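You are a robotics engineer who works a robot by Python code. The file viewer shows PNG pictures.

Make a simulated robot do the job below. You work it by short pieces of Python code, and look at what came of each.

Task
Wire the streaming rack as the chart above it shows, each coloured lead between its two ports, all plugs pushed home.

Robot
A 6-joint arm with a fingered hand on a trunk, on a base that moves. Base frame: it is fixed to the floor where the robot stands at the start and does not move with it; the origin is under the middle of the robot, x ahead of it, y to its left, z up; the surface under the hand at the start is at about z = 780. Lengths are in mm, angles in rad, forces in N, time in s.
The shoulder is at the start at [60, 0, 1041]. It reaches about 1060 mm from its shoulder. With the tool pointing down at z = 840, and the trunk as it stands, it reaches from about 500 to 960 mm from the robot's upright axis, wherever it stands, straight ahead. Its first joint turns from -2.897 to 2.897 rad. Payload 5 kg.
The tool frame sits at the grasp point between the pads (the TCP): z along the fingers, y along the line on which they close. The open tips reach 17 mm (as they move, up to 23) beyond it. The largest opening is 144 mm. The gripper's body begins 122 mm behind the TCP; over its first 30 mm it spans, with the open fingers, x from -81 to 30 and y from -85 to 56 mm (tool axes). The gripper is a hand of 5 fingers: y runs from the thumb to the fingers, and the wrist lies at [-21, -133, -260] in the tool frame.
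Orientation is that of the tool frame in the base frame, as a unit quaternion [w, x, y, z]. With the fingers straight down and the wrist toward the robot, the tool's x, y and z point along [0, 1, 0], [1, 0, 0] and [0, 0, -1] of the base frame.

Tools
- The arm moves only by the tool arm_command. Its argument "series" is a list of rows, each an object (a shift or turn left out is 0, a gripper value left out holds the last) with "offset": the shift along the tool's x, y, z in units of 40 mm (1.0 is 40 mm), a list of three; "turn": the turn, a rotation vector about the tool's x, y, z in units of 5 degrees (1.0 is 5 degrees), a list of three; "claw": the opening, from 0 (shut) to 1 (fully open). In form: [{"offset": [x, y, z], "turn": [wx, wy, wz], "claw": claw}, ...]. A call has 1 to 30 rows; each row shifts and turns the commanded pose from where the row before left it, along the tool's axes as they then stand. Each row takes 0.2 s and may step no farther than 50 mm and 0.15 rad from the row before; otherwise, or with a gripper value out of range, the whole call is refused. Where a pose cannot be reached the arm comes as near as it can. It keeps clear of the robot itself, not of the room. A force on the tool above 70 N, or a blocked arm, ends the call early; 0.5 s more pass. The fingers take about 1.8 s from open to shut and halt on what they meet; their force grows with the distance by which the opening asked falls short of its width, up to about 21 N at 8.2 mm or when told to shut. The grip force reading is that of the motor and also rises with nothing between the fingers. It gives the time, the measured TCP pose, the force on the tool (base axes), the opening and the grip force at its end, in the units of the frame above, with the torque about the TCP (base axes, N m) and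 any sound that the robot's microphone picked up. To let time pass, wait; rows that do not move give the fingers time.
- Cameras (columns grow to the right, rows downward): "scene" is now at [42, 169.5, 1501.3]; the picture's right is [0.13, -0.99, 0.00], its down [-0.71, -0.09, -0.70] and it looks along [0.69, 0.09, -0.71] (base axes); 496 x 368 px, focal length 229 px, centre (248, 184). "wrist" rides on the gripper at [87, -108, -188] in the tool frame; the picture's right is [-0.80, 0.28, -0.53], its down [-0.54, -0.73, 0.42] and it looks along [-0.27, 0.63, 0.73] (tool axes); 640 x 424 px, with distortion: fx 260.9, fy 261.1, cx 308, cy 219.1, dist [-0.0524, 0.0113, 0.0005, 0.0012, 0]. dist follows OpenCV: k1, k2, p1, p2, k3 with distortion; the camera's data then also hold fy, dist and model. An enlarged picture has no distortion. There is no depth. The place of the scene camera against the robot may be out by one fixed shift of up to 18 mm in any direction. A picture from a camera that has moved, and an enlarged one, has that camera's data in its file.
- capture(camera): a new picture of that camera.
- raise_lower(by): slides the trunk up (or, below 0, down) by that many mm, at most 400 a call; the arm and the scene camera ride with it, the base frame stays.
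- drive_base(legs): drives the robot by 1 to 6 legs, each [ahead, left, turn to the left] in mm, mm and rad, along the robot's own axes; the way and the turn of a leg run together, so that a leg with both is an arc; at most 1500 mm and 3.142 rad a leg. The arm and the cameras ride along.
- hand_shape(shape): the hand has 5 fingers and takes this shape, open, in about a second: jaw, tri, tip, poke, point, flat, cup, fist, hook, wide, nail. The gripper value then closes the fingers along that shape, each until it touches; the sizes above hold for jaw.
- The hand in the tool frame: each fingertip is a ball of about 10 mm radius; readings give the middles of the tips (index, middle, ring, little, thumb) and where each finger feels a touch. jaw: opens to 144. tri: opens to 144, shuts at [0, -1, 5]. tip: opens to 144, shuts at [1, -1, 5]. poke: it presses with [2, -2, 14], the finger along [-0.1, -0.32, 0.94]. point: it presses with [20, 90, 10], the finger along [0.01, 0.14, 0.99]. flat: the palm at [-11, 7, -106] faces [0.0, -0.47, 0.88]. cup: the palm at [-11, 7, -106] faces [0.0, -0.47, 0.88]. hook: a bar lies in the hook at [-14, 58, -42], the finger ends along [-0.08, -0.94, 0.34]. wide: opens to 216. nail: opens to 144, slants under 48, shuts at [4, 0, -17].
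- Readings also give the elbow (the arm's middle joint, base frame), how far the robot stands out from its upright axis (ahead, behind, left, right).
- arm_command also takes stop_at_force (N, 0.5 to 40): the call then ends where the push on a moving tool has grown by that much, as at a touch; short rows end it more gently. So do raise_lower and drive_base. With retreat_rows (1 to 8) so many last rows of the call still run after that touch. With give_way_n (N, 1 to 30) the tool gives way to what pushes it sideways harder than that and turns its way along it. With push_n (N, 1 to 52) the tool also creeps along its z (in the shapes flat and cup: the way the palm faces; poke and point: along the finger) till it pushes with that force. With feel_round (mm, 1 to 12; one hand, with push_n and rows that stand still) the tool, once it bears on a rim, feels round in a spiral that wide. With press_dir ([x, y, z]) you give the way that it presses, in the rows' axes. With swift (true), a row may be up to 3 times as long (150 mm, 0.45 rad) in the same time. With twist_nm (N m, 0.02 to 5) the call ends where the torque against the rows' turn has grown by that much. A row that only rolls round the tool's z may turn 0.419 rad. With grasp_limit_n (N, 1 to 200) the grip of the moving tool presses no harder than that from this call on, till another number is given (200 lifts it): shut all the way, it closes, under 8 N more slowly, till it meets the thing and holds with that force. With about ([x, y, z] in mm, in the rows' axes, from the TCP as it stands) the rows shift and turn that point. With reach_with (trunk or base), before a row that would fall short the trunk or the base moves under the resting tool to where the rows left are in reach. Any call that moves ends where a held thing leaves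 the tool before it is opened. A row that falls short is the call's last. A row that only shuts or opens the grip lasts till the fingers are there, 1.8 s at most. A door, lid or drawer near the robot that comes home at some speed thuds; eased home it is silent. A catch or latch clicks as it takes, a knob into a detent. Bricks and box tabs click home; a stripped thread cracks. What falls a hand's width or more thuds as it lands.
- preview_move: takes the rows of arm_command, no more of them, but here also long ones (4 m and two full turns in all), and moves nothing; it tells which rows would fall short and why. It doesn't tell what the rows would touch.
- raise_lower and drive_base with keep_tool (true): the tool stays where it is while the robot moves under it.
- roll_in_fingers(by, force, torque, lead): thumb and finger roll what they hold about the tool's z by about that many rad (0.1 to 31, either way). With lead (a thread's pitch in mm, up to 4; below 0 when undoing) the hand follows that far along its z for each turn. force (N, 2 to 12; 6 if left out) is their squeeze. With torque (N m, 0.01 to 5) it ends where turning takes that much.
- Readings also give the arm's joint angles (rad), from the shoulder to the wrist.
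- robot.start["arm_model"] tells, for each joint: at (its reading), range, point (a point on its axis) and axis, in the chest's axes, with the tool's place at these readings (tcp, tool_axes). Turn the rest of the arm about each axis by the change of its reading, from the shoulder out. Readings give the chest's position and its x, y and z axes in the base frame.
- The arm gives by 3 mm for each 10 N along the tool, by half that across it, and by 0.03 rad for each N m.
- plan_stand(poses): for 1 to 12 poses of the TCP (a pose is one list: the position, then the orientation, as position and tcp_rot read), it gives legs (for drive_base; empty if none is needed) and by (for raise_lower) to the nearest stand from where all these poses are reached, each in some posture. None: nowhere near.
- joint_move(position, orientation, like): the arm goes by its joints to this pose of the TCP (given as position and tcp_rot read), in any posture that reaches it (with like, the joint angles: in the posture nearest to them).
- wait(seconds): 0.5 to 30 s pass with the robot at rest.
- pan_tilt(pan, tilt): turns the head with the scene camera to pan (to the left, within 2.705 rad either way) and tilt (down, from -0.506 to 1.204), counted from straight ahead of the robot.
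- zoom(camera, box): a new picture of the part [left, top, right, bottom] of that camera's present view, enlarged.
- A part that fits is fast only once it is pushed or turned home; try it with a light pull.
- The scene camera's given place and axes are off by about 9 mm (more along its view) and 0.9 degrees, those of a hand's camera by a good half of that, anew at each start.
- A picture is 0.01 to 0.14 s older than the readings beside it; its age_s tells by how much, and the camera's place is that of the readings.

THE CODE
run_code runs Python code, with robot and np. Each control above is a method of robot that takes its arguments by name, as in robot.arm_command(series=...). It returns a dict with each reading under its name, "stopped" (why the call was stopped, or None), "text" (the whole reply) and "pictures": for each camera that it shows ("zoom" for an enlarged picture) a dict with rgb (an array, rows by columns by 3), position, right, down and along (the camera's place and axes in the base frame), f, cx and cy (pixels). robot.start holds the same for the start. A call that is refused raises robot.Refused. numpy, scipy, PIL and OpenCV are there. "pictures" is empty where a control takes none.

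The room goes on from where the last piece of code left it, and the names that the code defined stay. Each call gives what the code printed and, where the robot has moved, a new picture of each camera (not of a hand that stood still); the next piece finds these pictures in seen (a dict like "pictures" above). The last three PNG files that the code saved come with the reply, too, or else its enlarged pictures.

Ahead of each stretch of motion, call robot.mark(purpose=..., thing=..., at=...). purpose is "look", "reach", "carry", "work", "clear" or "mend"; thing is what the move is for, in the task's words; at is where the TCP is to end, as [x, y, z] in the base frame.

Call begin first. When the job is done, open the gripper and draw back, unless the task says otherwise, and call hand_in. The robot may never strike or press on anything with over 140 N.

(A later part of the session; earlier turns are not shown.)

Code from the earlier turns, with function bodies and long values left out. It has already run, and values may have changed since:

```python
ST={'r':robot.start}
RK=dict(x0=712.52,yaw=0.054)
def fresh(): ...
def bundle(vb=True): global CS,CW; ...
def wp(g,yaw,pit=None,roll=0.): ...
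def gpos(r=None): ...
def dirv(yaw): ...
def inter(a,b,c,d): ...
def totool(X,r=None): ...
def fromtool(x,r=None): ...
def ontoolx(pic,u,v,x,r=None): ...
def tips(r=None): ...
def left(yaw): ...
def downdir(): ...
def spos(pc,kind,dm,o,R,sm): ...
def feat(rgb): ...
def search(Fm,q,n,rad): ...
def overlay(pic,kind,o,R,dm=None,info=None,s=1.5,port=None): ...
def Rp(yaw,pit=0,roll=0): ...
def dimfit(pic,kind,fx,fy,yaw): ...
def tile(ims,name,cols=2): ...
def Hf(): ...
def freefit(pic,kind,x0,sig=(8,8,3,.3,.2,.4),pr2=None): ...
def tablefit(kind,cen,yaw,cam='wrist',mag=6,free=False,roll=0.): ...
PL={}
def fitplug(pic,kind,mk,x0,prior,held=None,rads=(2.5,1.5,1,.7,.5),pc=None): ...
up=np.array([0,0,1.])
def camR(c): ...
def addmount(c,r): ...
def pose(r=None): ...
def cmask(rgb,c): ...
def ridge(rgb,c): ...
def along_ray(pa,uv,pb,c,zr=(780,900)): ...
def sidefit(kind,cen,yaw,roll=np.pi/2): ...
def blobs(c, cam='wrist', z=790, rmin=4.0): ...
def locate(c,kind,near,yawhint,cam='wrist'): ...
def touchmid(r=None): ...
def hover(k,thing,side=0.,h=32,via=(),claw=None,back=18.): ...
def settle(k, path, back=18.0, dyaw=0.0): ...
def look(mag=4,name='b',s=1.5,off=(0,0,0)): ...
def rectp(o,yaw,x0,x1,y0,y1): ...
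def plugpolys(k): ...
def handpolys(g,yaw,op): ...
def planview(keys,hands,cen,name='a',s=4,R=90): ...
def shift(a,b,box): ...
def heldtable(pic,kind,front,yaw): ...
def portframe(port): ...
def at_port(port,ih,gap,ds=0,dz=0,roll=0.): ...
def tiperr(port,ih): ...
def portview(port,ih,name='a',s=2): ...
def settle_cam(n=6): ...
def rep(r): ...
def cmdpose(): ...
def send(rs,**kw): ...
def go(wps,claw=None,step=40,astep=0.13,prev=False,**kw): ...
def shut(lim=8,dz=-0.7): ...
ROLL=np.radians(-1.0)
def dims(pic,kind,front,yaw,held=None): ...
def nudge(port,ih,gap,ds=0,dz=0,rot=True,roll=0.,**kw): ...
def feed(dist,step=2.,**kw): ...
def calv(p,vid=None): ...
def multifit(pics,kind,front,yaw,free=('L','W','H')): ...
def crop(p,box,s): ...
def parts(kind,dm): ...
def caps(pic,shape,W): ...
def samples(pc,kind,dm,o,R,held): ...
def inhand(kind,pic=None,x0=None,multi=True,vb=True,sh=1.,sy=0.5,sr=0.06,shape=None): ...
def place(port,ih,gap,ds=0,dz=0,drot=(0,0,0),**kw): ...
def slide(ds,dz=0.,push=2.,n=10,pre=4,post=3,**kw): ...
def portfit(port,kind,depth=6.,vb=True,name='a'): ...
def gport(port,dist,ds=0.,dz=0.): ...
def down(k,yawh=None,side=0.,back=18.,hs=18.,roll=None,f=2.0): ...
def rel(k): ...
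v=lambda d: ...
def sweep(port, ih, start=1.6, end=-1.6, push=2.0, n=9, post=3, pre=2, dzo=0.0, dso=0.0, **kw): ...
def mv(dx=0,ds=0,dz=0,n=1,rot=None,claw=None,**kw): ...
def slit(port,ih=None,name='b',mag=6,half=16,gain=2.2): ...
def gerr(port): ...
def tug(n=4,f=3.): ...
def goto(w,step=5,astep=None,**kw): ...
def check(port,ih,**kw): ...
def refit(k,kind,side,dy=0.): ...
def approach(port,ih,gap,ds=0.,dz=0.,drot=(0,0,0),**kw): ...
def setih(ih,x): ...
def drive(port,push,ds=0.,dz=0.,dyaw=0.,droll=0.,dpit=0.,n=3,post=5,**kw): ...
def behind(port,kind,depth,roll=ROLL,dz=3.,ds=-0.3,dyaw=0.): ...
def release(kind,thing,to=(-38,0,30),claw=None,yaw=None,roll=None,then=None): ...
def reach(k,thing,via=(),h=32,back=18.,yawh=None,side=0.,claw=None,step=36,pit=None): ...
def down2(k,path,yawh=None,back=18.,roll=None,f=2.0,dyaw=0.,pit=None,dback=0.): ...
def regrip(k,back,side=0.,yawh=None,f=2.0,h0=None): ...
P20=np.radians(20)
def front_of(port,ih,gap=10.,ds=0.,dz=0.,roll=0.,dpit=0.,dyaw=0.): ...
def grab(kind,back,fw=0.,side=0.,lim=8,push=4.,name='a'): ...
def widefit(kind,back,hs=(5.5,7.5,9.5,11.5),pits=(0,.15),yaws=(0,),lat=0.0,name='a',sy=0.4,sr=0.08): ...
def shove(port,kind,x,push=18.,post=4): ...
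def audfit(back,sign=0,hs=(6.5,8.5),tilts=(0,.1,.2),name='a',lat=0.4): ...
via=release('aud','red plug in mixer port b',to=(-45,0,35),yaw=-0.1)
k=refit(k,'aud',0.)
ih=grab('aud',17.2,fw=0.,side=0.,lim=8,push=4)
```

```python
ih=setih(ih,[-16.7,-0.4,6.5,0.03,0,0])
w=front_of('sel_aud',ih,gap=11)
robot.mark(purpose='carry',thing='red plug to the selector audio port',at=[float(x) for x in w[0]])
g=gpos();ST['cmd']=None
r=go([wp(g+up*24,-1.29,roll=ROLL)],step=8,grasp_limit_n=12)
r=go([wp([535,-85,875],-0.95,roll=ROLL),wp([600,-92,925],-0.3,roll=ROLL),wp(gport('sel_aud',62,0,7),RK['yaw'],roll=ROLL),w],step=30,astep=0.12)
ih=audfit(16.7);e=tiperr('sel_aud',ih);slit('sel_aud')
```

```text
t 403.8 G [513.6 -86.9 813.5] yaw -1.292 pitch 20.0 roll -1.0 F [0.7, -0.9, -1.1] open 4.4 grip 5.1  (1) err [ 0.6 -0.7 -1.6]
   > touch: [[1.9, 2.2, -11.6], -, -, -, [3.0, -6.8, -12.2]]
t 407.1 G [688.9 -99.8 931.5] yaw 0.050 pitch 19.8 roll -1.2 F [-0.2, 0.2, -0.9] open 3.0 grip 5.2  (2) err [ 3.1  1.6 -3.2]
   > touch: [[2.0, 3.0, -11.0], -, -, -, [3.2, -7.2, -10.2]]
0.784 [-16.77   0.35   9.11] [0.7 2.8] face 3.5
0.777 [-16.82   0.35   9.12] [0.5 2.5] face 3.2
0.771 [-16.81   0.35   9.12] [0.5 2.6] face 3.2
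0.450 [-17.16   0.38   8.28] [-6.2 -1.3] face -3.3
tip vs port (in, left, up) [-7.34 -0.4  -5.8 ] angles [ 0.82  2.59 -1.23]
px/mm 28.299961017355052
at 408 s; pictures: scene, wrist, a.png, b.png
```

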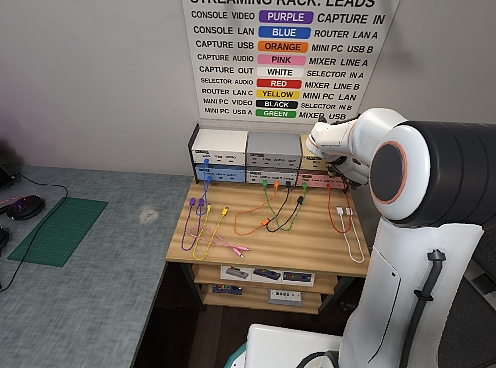

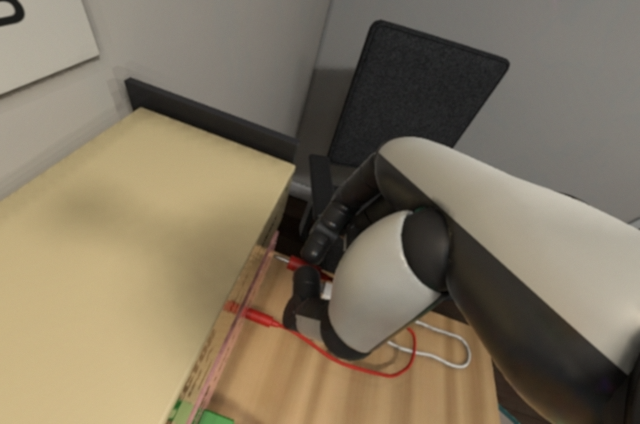

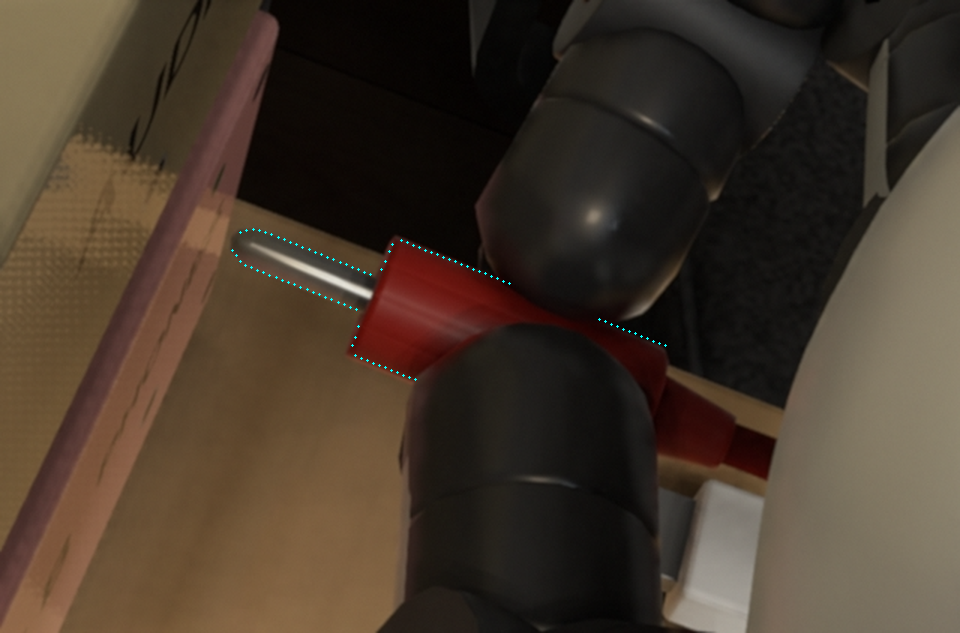

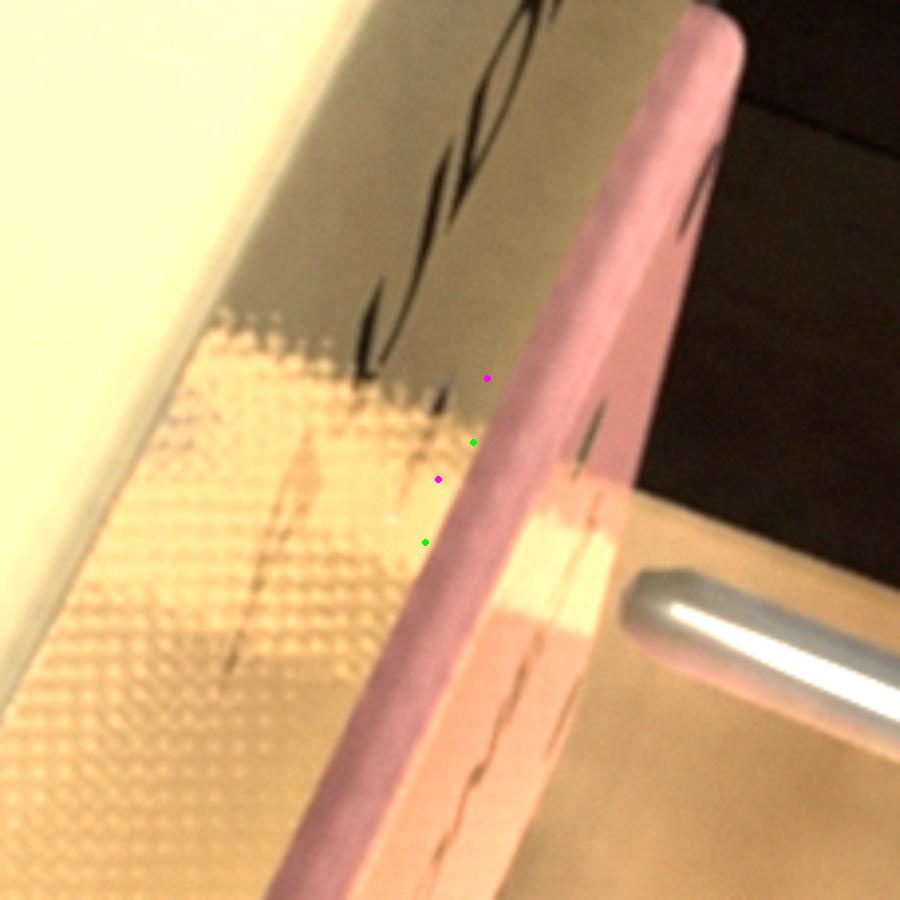

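```python
r=approach('sel_aud',ih,2.5,drot=(-0.01,0.03,0))
fresh();ih=audfit(16.8,hs=(9,),tilts=(0.03,));e=tiperr('sel_aud',ih);slit('sel_aud',half=12,gain=1.5)
```

```text
t 409.0 G [693.9 -99.1 933.2] yaw 0.042 pitch 21.7 roll -1.0 F [1.1, 0.3, -0.5] open 3.4 grip 5.1  (1) err [ 0.4  0.3 -1.6]
   > touch: [[2.6, 3.3, -10.8], -, -, -, [2.0, -6.9, -12.7]]
0.818 [-17.39   0.37   9.24] [-0.9 -0.1] face 0.2
0.448 [-17.21   0.41   9.67] [-3.   3.5] face 2.2
tip vs port (in, left, up) [-1.86 -1.13 -4.71] angles [-1.31  1.66 -1.  ]
px/mm 37.553387937305224
at 409 s; pictures: scene, wrist, a.png, b.png
```

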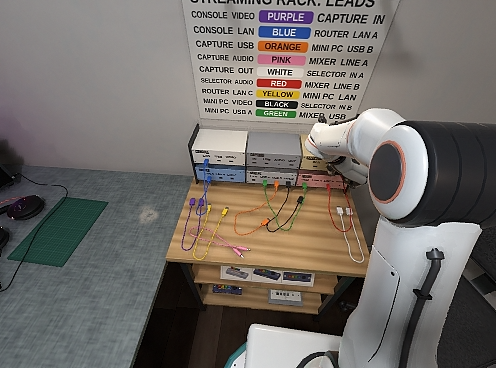

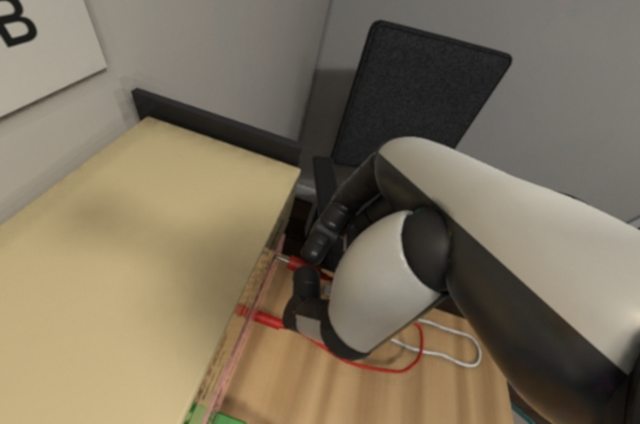

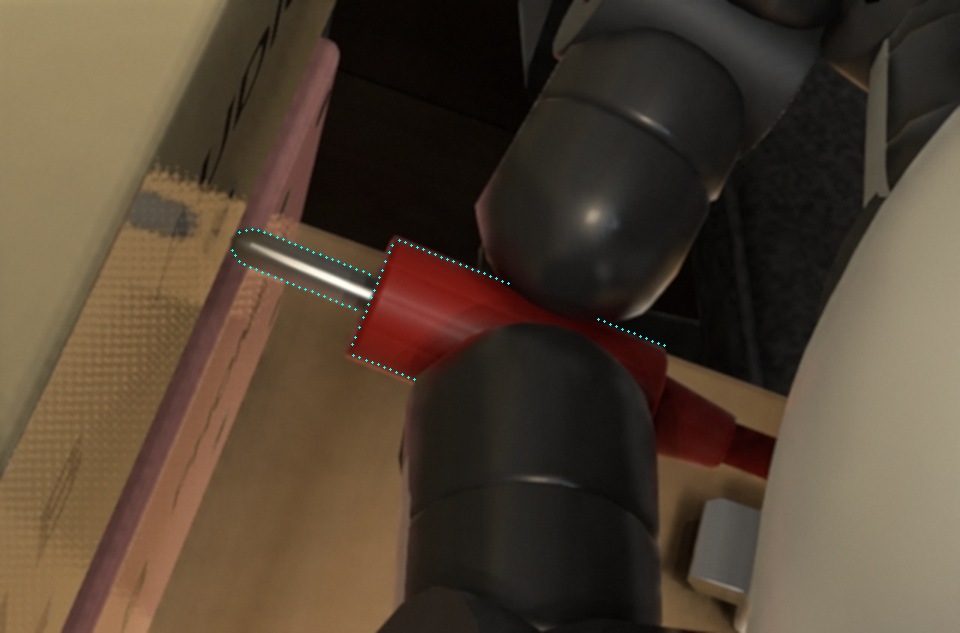

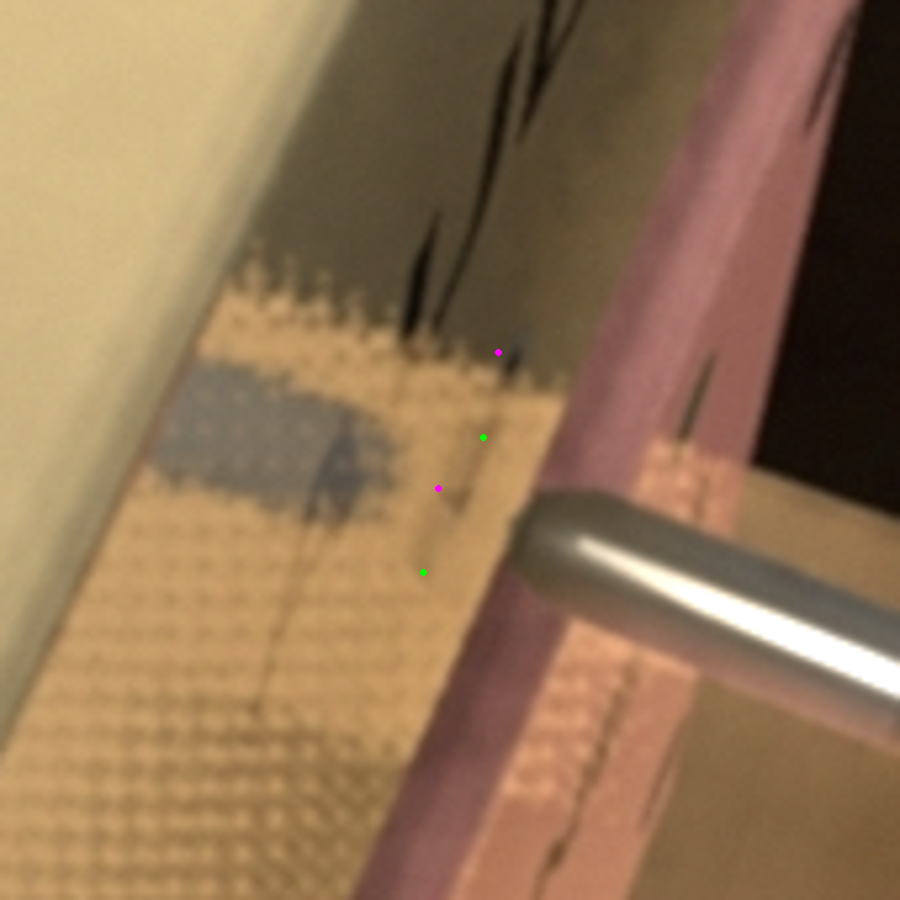

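```python
robot.mark(purpose='work',thing='red plug into the selector audio port',at=[float(x) for x in pose()[0]+dirv(RK['yaw'])*16+up*2.6])
r=mv(0,-0.2,2.6)
fresh();gerr('sel_aud');e=tiperr('sel_aud',ih);slit('sel_aud',half=12,gain=1.5)
```

```text
t 409.5 G [694.9 -99.6 934.5] yaw 0.040 pitch 21.8 roll -1.1 F [0.1, -0.7, -0.5] open 3.4 grip 4.8  (1) err [ 1.4  0.  -2.9]
   > touch: [[3.8, 2.2, -10.5], -, -, -, [2.2, -7.3, -11.9]]
G vs port (in,left,up) [-33.17  -0.72   5.89]
tip vs port (in, left, up) [-0.86 -1.73 -3.32] angles [-1.42  1.72 -1.03]
px/mm 37.627611419638015
at 410 s; pictures: scene, wrist, b.png
```

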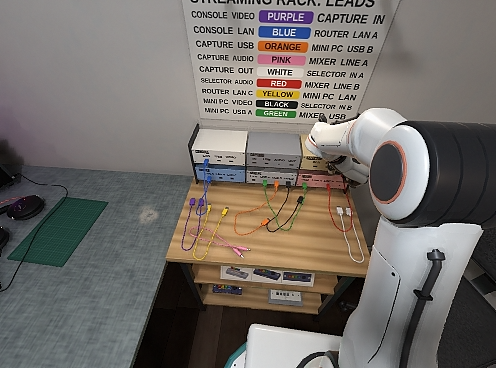

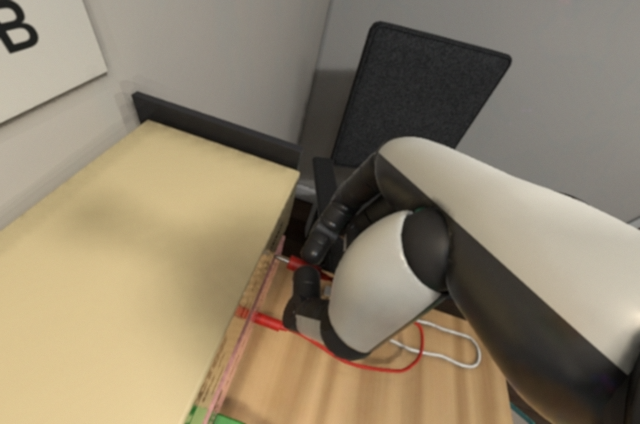

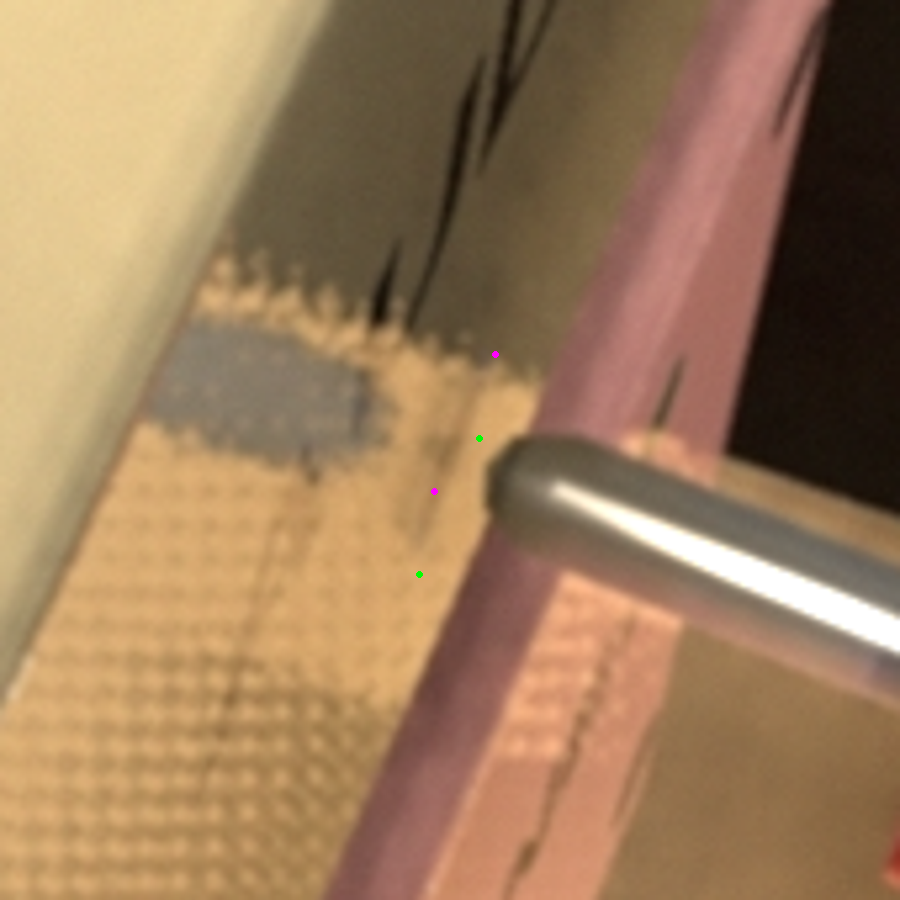

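```python
r=drive('sel_aud',2.5,ds=0.4,dz=0.8,n=2,post=5)
fresh();gerr('sel_aud');e=tiperr('sel_aud',ih);ih2=audfit(17,hs=(9,),tilts=(0.03,.1));e=tiperr('sel_aud',ih2);slit('sel_aud',half=12,gain=1.5)
```

```text
t 411.1 G [698.7 -98.  934.5] yaw 0.039 pitch 21.7 roll -1.1 F [-0.2, -1.3, 0.5] open 3.7 grip 5.5  (1) err 
   > mean force: [-0.53, -0.24, -0.39]
   > touch: [[4.0, 3.0, -9.6], -, -, -, [0.5, -7.0, -10.6]]
G vs port (in,left,up) [-29.25   0.73   5.86]
tip vs port (in, left, up) [ 3.04 -0.32 -3.43] angles [-1.47  1.59 -1.05]
0.701 [-17.62   0.36   9.22] [-1.2  1. ] face 0.9
0.700 [-17.63   0.36   9.22] [-1.3  0.9] face 0.8
0.575 [-18.29   0.42   9.66] [-10.2  -8.4] face -11.2
0.547 [-18.06   0.42   9.74] [-9.4 -6.8] face -9.5
tip vs port (in, left, up) [ 3.42 -0.45 -2.81] angles [-1.72  2.65 -1.04]
px/mm 37.799868256282075
at 411 s; pictures: scene, wrist, a.png, b.png
```

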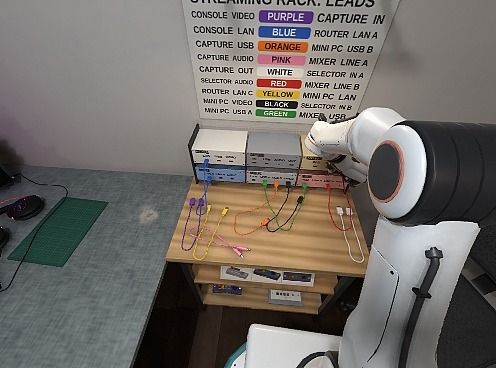

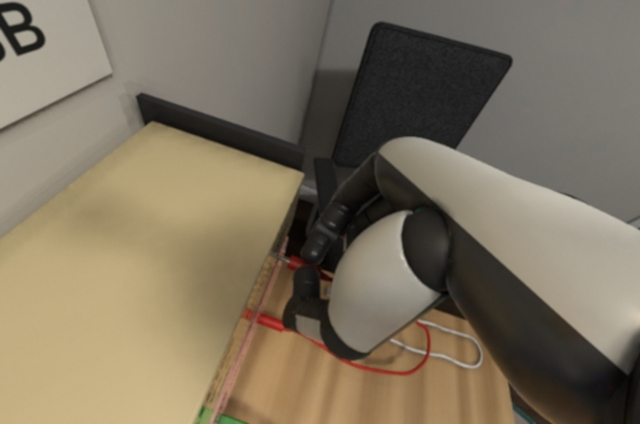

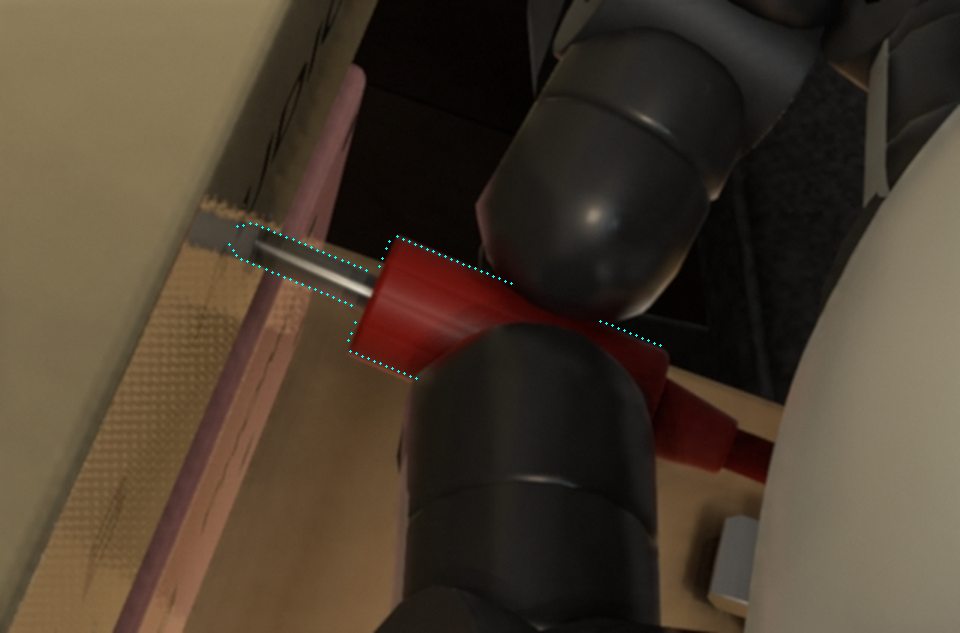

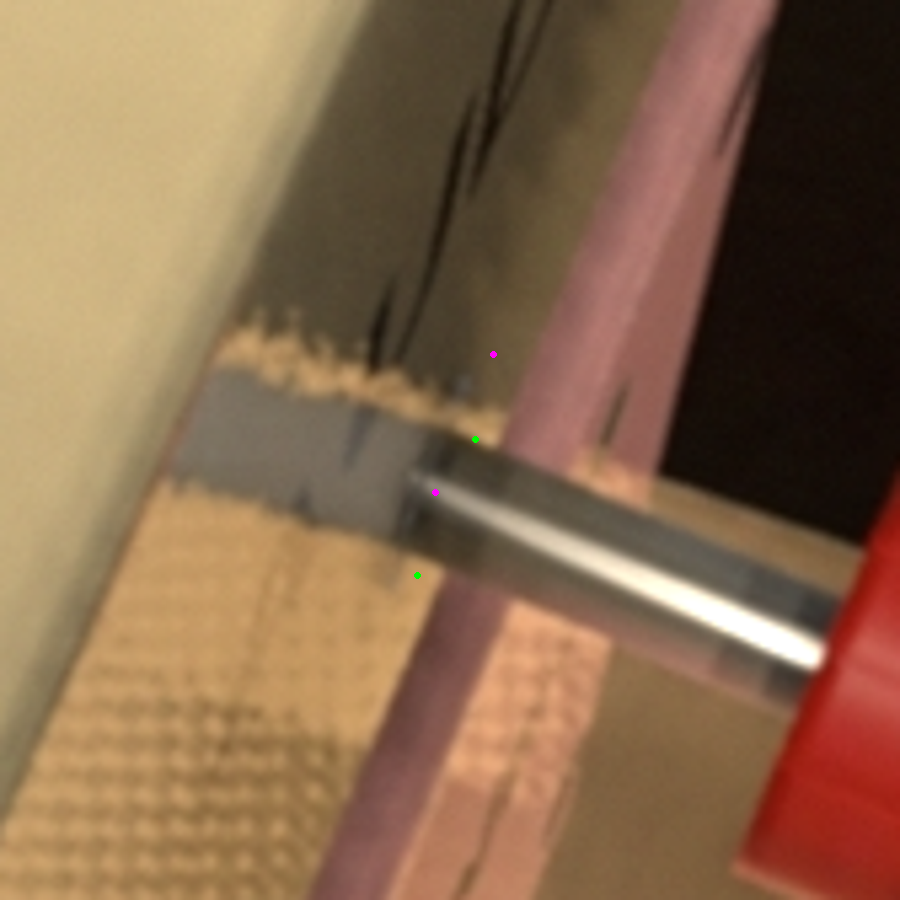

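```python
r=drive('sel_aud',6,dz=1.2,ds=-0.3,n=3,post=3,grasp_limit_n=200)
fresh();gerr('sel_aud');x=portfit('sel_aud','aud',8)
```

```text
t 412.9 G [702.6 -98.  939.2] yaw 0.038 pitch 21.8 roll -1.0 F [-0.8, 1.9, 1.8] open 0.2 grip 21.2  (1) err 
   > mean force: [-2.9, -2.57, -0.21]
G vs port (in,left,up) [-25.36   0.51  10.58]
in port: depth 5.9 of 14.0, left -0.8 up 0.4 deg [ 0.79  0.57 -0.  ] good 0.91
at 413 s; pictures: scene, wrist, a.png
```

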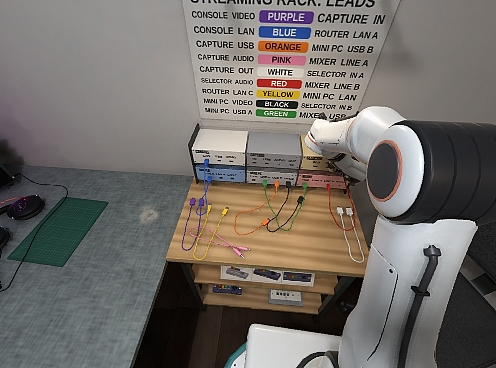

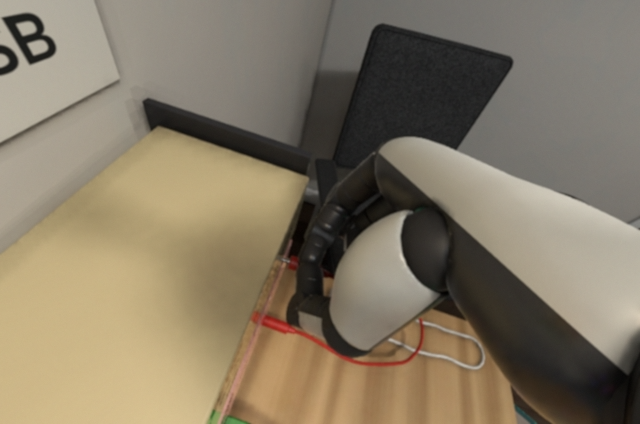

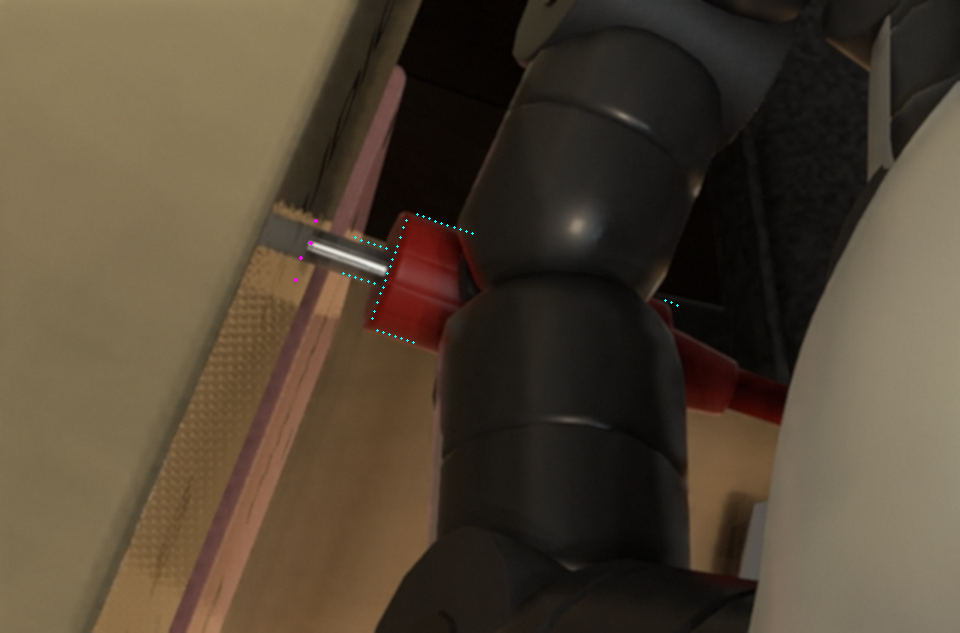

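```python
robot.mark(purpose='mend',thing='red plug: grip at its middle',at=[float(x) for x in pose()[0]-up*7.5])
ST['cmd']=None;R=pose()[1];Rr=Rp(RK['yaw']);v=lambda d:[float(x) for x in R.T@(Rr@np.array(d,float))/40];c=15/144
r=send([{'offset':v([-1.0,-0.5,0]),'claw':c},{'offset':v([0,-0.3,-3]),'claw':c},{'offset':v([0,0,-4.5]),'claw':c}],grasp_limit_n=14)
fresh();gerr('sel_aud');x=portfit('sel_aud','aud',6)
```

```text
t 414.3 G [702.7 -97.7 930.4] yaw 0.038 pitch 21.8 roll -1.0 F [0.1, -0.2, 0.2] open 16.0 grip 0.0  (1) err [ 1.1  1.1 -1.2]
G vs port (in,left,up) [-25.24   0.79   1.84]
in port: depth 7.3 of 14.0, left 0.3 up -0.1 deg [-0.63  0.93 -0.  ] good 1.00
at 414 s; pictures: scene, wrist, a.png
```

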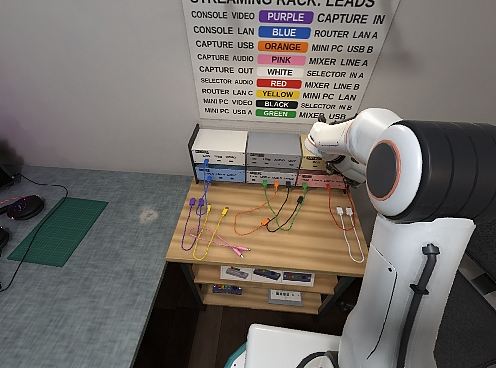

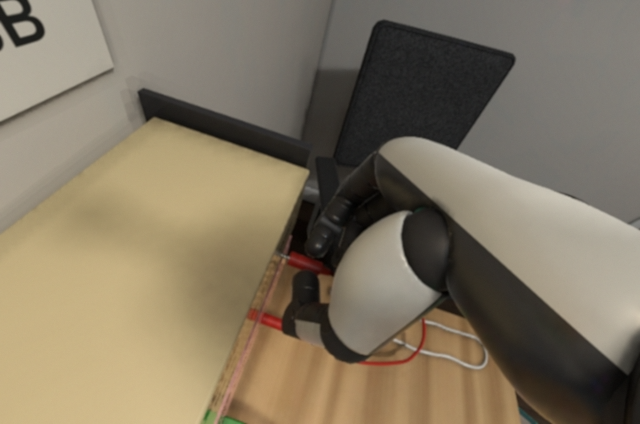

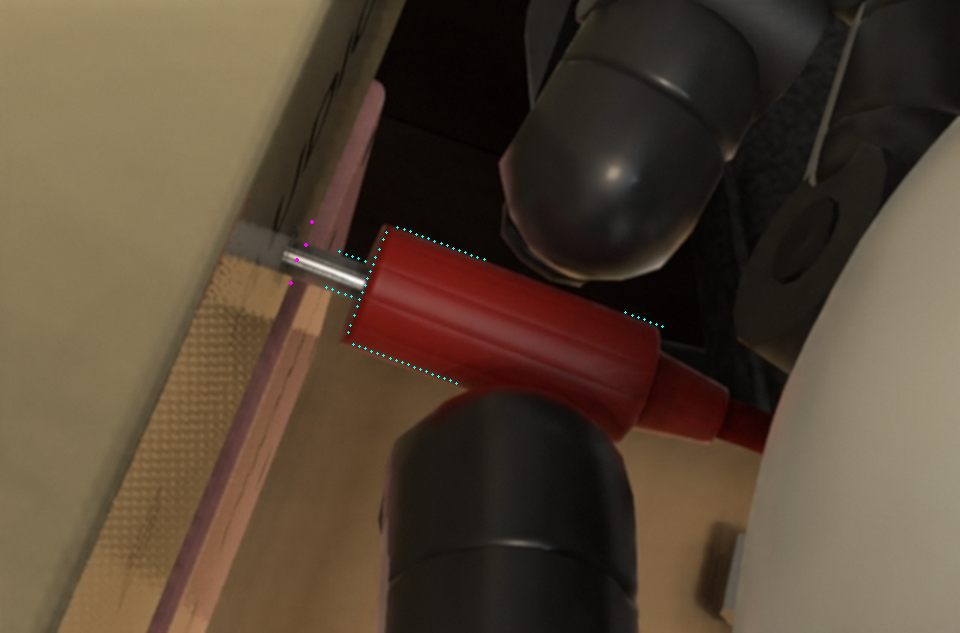

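```python
robot.mark(purpose='work',thing='red plug into the selector audio port',at=[float(x) for x in pose()[0]+dirv(RK['yaw'])*7])
r=send([{'claw':0.0}],grasp_limit_n=200)
if ST['r']['grip_force']<15: r=send([{'claw':0.0}])
r=drive('sel_aud',16,n=1,post=4)
fresh();gerr('sel_aud');x=portfit('sel_aud','aud',13.5)
```

```text
t 415.7 G [702.9 -97.8 930.7] yaw 0.038 pitch 21.8 roll -1.0 F [0.7, -0.4, 0.6] open 6.1 grip 21.0  (1) err [ 1.2  1.  -1. ]
   > mean force: [0.43, -0.17, 0.38]
   > touch: [[4.5, 5.5, -14.2], -, -, -, [3.0, -5.1, -16.5]]
Traceback (most recent call last):
  File "code207", line 3, in <module>
    if ST['r']['grip_force']<15: r=send([{'claw':0.0}])
       ~~~~~~~^^^^^^^^^^^^^^
KeyError: 'grip_force'
at 416 s; pictures: scene, wrist
```

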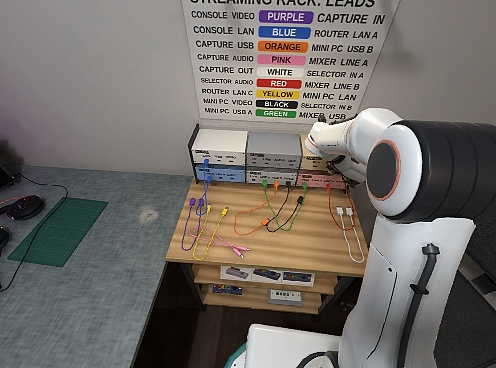

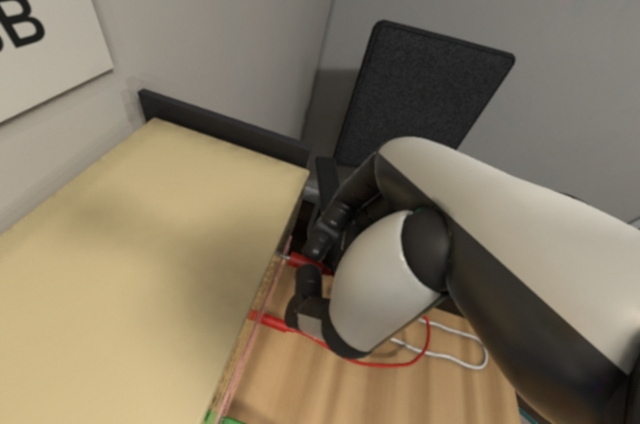

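```python
r=drive('sel_aud',16,n=1,post=5)
fresh();gerr('sel_aud');x=portfit('sel_aud','aud',13.5);print(list(ST['r'].keys()))
```

```text
t 417.2 G [705.8 -99.1 931.8] yaw 0.032 pitch 21.9 roll -0.9 F [-15.7, -1.1, 2.7] open 6.5 grip 21.2  (1) err 
   > mean force: [-10.24, -1.12, 1.23]
   > touch: [[5.5, 5.9, -15.1], -, -, -, [1.4, -4.5, -16.0]]
G vs port (in,left,up) [-22.23  -0.76   3.23]
in port: depth 10.1 of 14.0, left -0.1 up 0.2 deg [ 1.54 -0.92 -0.  ] good 0.73
['stopped', 'text', 'time', 'position', 'tcp_rot', 'contact_force', 'mean force', 'torque', 'opening', 'grasp_force', 'shape', 'fingertips', 'touch', 'joint angles', 'elbow', "joints allow a turn about the tool's z of", 'trunk travel left (down, up)', 'robot x, y, heading', 'stands out', 'chest position', 'chest axes', 'head pan, tilt', 'pictures']
at 417 s; pictures: scene, wrist, a.png
```

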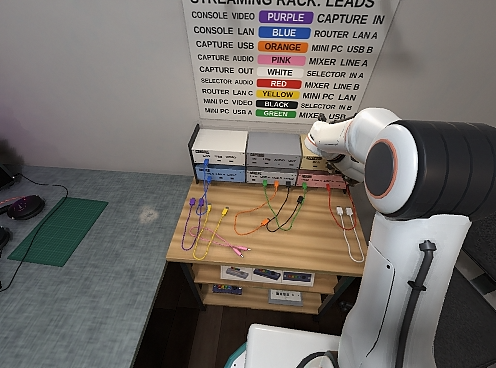

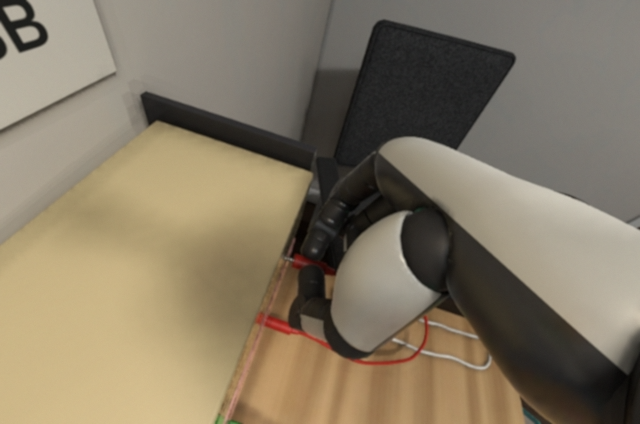

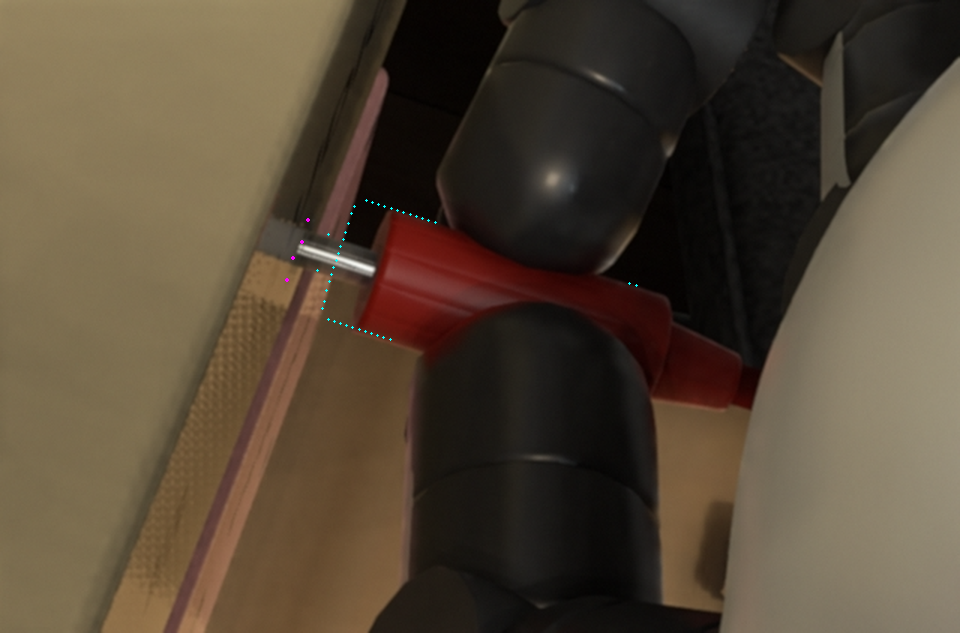

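```python
r=drive('sel_aud',20,ds=1.5,dz=-1.3,dyaw=0.012,n=2,post=3)
fresh();gerr('sel_aud');x=portfit('sel_aud','aud',11)
```

```text
t 418.7 G [709.2 -99.5 930.8] yaw 0.045 pitch 22.2 roll -1.0 F [-15.9, -2.7, 5.7] open 7.0 grip 21.3  (1) err 
   > mean force: [-16.42, -2.71, 4.87]
   > touch: [[4.1, 6.1, -15.3], -, -, -, [2.1, -5.2, -15.6]]
G vs port (in,left,up) [-18.84  -1.35   2.15]
in port: depth 6.9 of 14.0, left -0.7 up 0.4 deg [ 0.13 -0.34 -0.  ] good 0.93
at 419 s; pictures: scene, wrist, a.png
```

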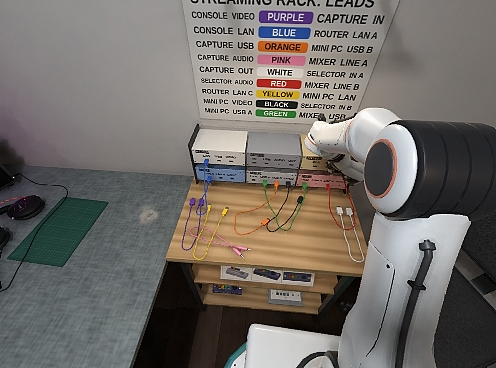

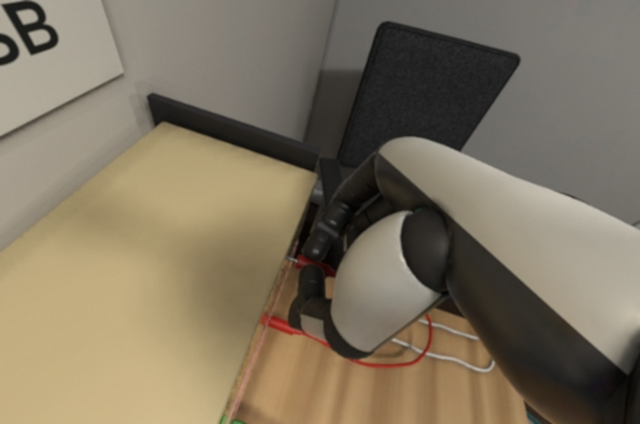

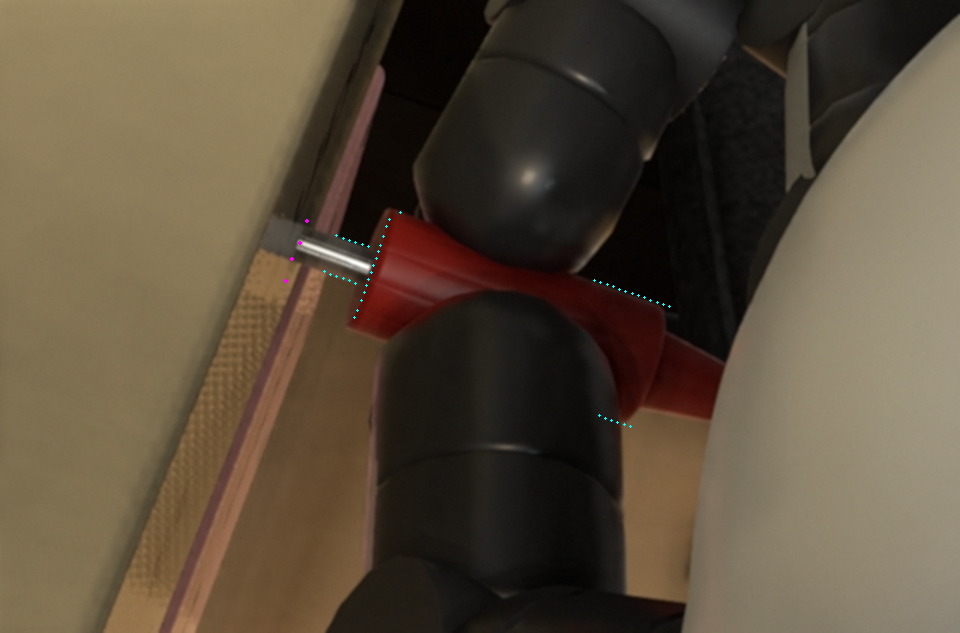

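```python
robot.mark(purpose='work',thing='red plug: push home from behind',at=[float(x) for x in wp(gport('sel_aud',35,0,0.5),RK['yaw'])[0]])
F=-np.array(ST['r']['contact_force'])@dirv(RK['yaw']);unload=max(0.45*F-0.5,0)
R=pose()[1];ST['cmd']=None;Rr=Rp(RK['yaw']);v=lambda d:[float(x) for x in R.T@(Rr@np.array(d,float))/40];c=17/144
send([{'offset':v([-unload*0.85,0,0.8])},{'offset':v([-unload*0.15,0,0]),'claw':c},{'claw':c}],grasp_limit_n=14)
ST['cmd']=None
r=go([wp(gport('sel_aud',44,-0.3,0.8),RK['yaw'],roll=ROLL)],step=10)
fresh();gerr('sel_aud');x=portfit('sel_aud','aud',7)
```

```text
t 420.6 G [707.7 -95.3 930.1] yaw 0.050 pitch 21.9 roll -1.0 F [-0.3, -0.6, -0.7] open 16.6 grip 0.1  (1) err [ 5.1  4.6 -1.5]
t 421.9 G [ 685.1 -101.2  929.2] yaw 0.052 pitch 19.9 roll -1.3 F [-0.5, 0.0, 0.1] open 17.4 grip 0.1  (1) err [ 1.1 -1.6 -0.2]
G vs port (in,left,up) [-42.98  -1.88   0.56]
in port: depth 6.8 of 14.0, left -0.3 up 0.4 deg [-1.06  0.67 -0.01] good 1.00
at 422 s; pictures: scene, wrist, a.png
```

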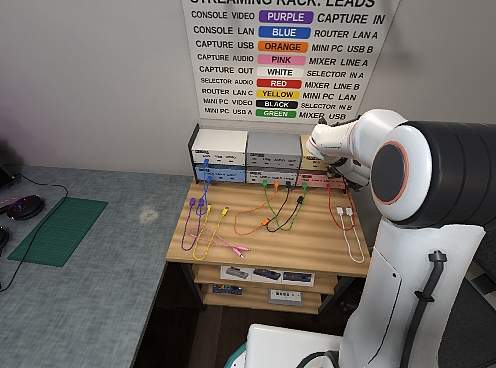

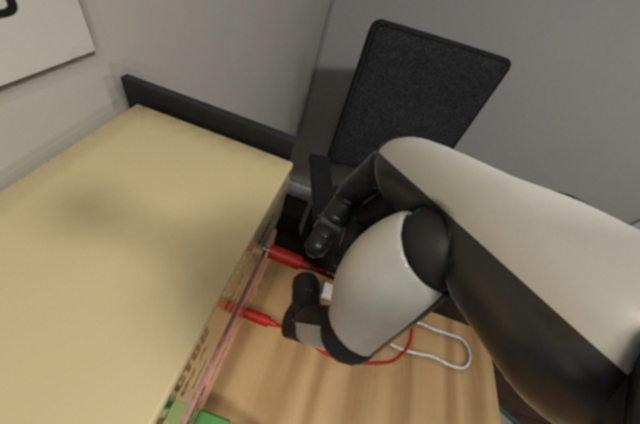

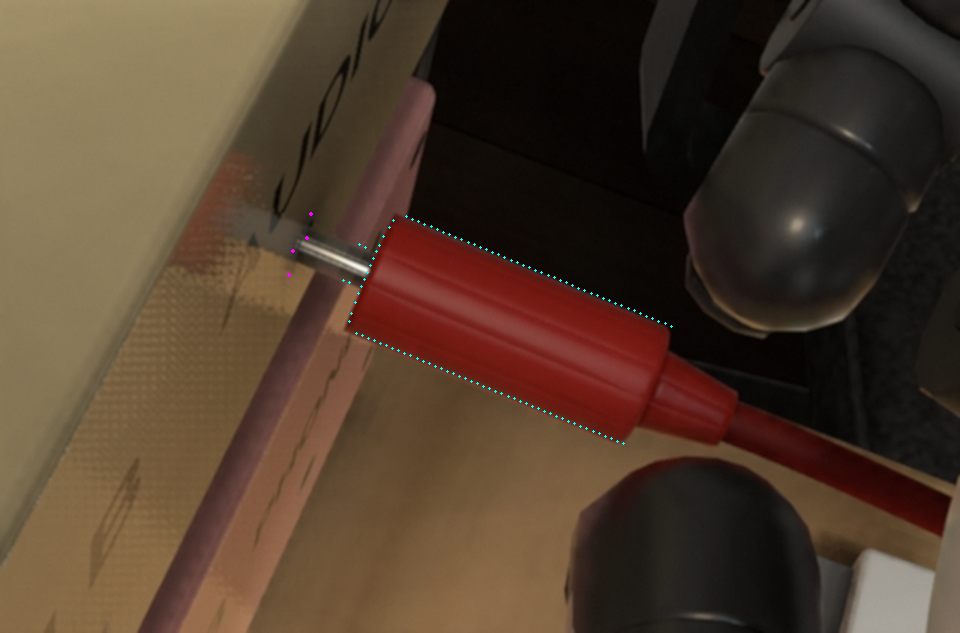

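```python
R=pose()[1]
send([{'offset':[float(a) for a in R.T@Rp(RK['yaw'])@np.array([0,1.6,0.2])/40]},{'claw':0.0}],grasp_limit_n=200)
if ST['r']['grasp_force']<15: send([{'claw':0.0}])
fresh();e=gerr('sel_aud')
r=drive('sel_aud',21,ds=np.clip(0.8-e[1],-1,2),dz=np.clip(0.8-e[2],-1,1),n=3,post=3)
fresh();gerr('sel_aud');x=portfit('sel_aud','aud',12)
```

```text
t 423.7 G [ 683.2 -100.8  927.5] yaw 0.051 pitch 19.9 roll -1.2 F [-2.8, -0.4, 0.5] open 0.1 grip 20.9  (1) err [-0.8 -2.7 -2.1]
   > touch: [[8.9, 2.5, -12.2], -, -, -, [6.7, -4.1, -11.6]]
G vs port (in,left,up) [-44.9   -1.3   -1.09]
t 425.1 G [686.5 -98.9 928.5] yaw 0.038 pitch 19.9 roll -1.0 F [-17.9, -5.2, -0.1] open 0.1 grip 21.2  (1) err 
   > mean force: [-17.63, -4.3, 0.26]
   > touch: [[9.8, 3.1, -13.1], -, -, -, [5.1, -3.7, -13.2]]
G vs port (in,left,up) [-41.48   0.44  -0.11]
in port: depth 8.7 of 14.0, left 0.4 up -0.3 deg [-1.27  1.53 -0.01] good 1.00
at 425 s; pictures: scene, wrist, a.png
```

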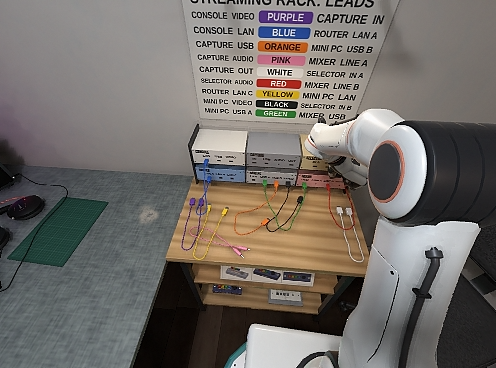

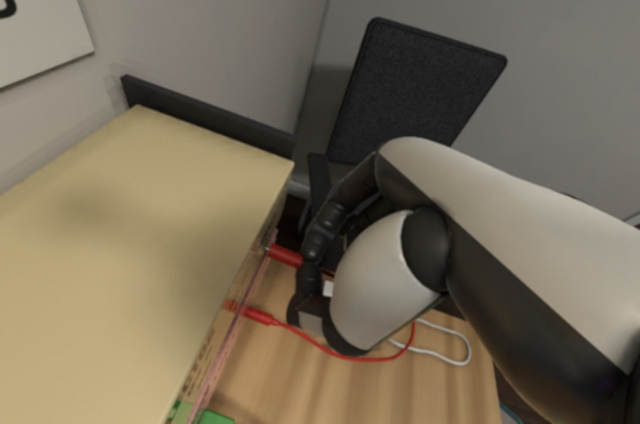

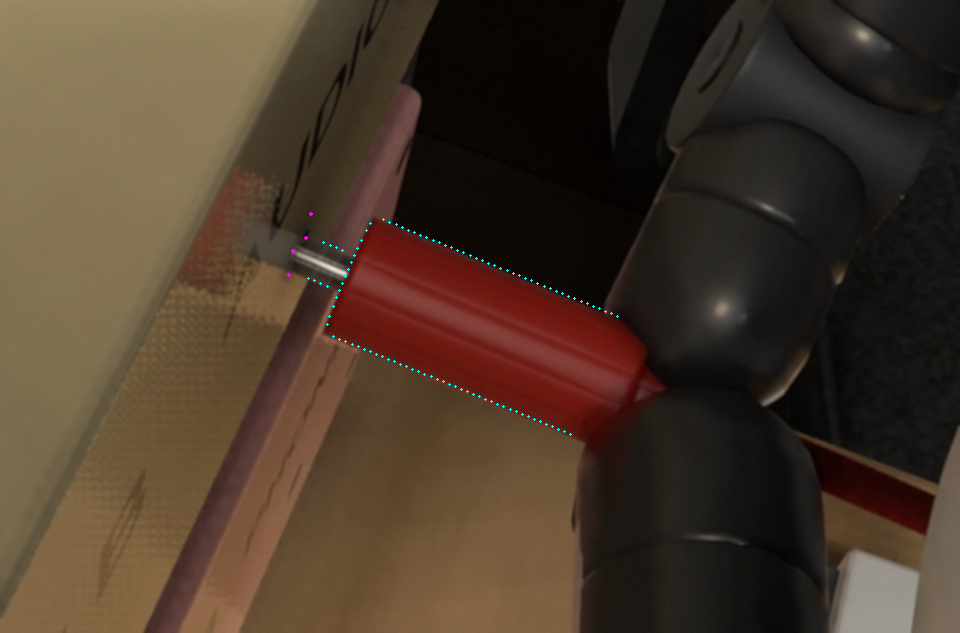

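```python
r=drive('sel_aud',23,ds=-1.6,dz=0.5,n=2,post=3)
fresh();gerr('sel_aud');x=portfit('sel_aud','aud',12)
```

```text
t 426.6 G [ 692.6 -101.1  929.5] yaw 0.042 pitch 19.9 roll -1.1 F [-14.7, -3.5, 1.3] open 0.1 grip 21.5  (1) err 
   > mean force: [-15.87, -3.51, 0.64]
   > touch: [[10.0, 3.0, -13.6], -, -, -, [5.5, -4.2, -13.1]]
   > heard: snap
G vs port (in,left,up) [-35.51  -2.12   0.93]
in port: depth 14.6 of 14.0, left -0.9 up 0.2 deg [0.3  0.77 0.  ] good 1.00
at 427 s; pictures: scene, wrist, a.png
```

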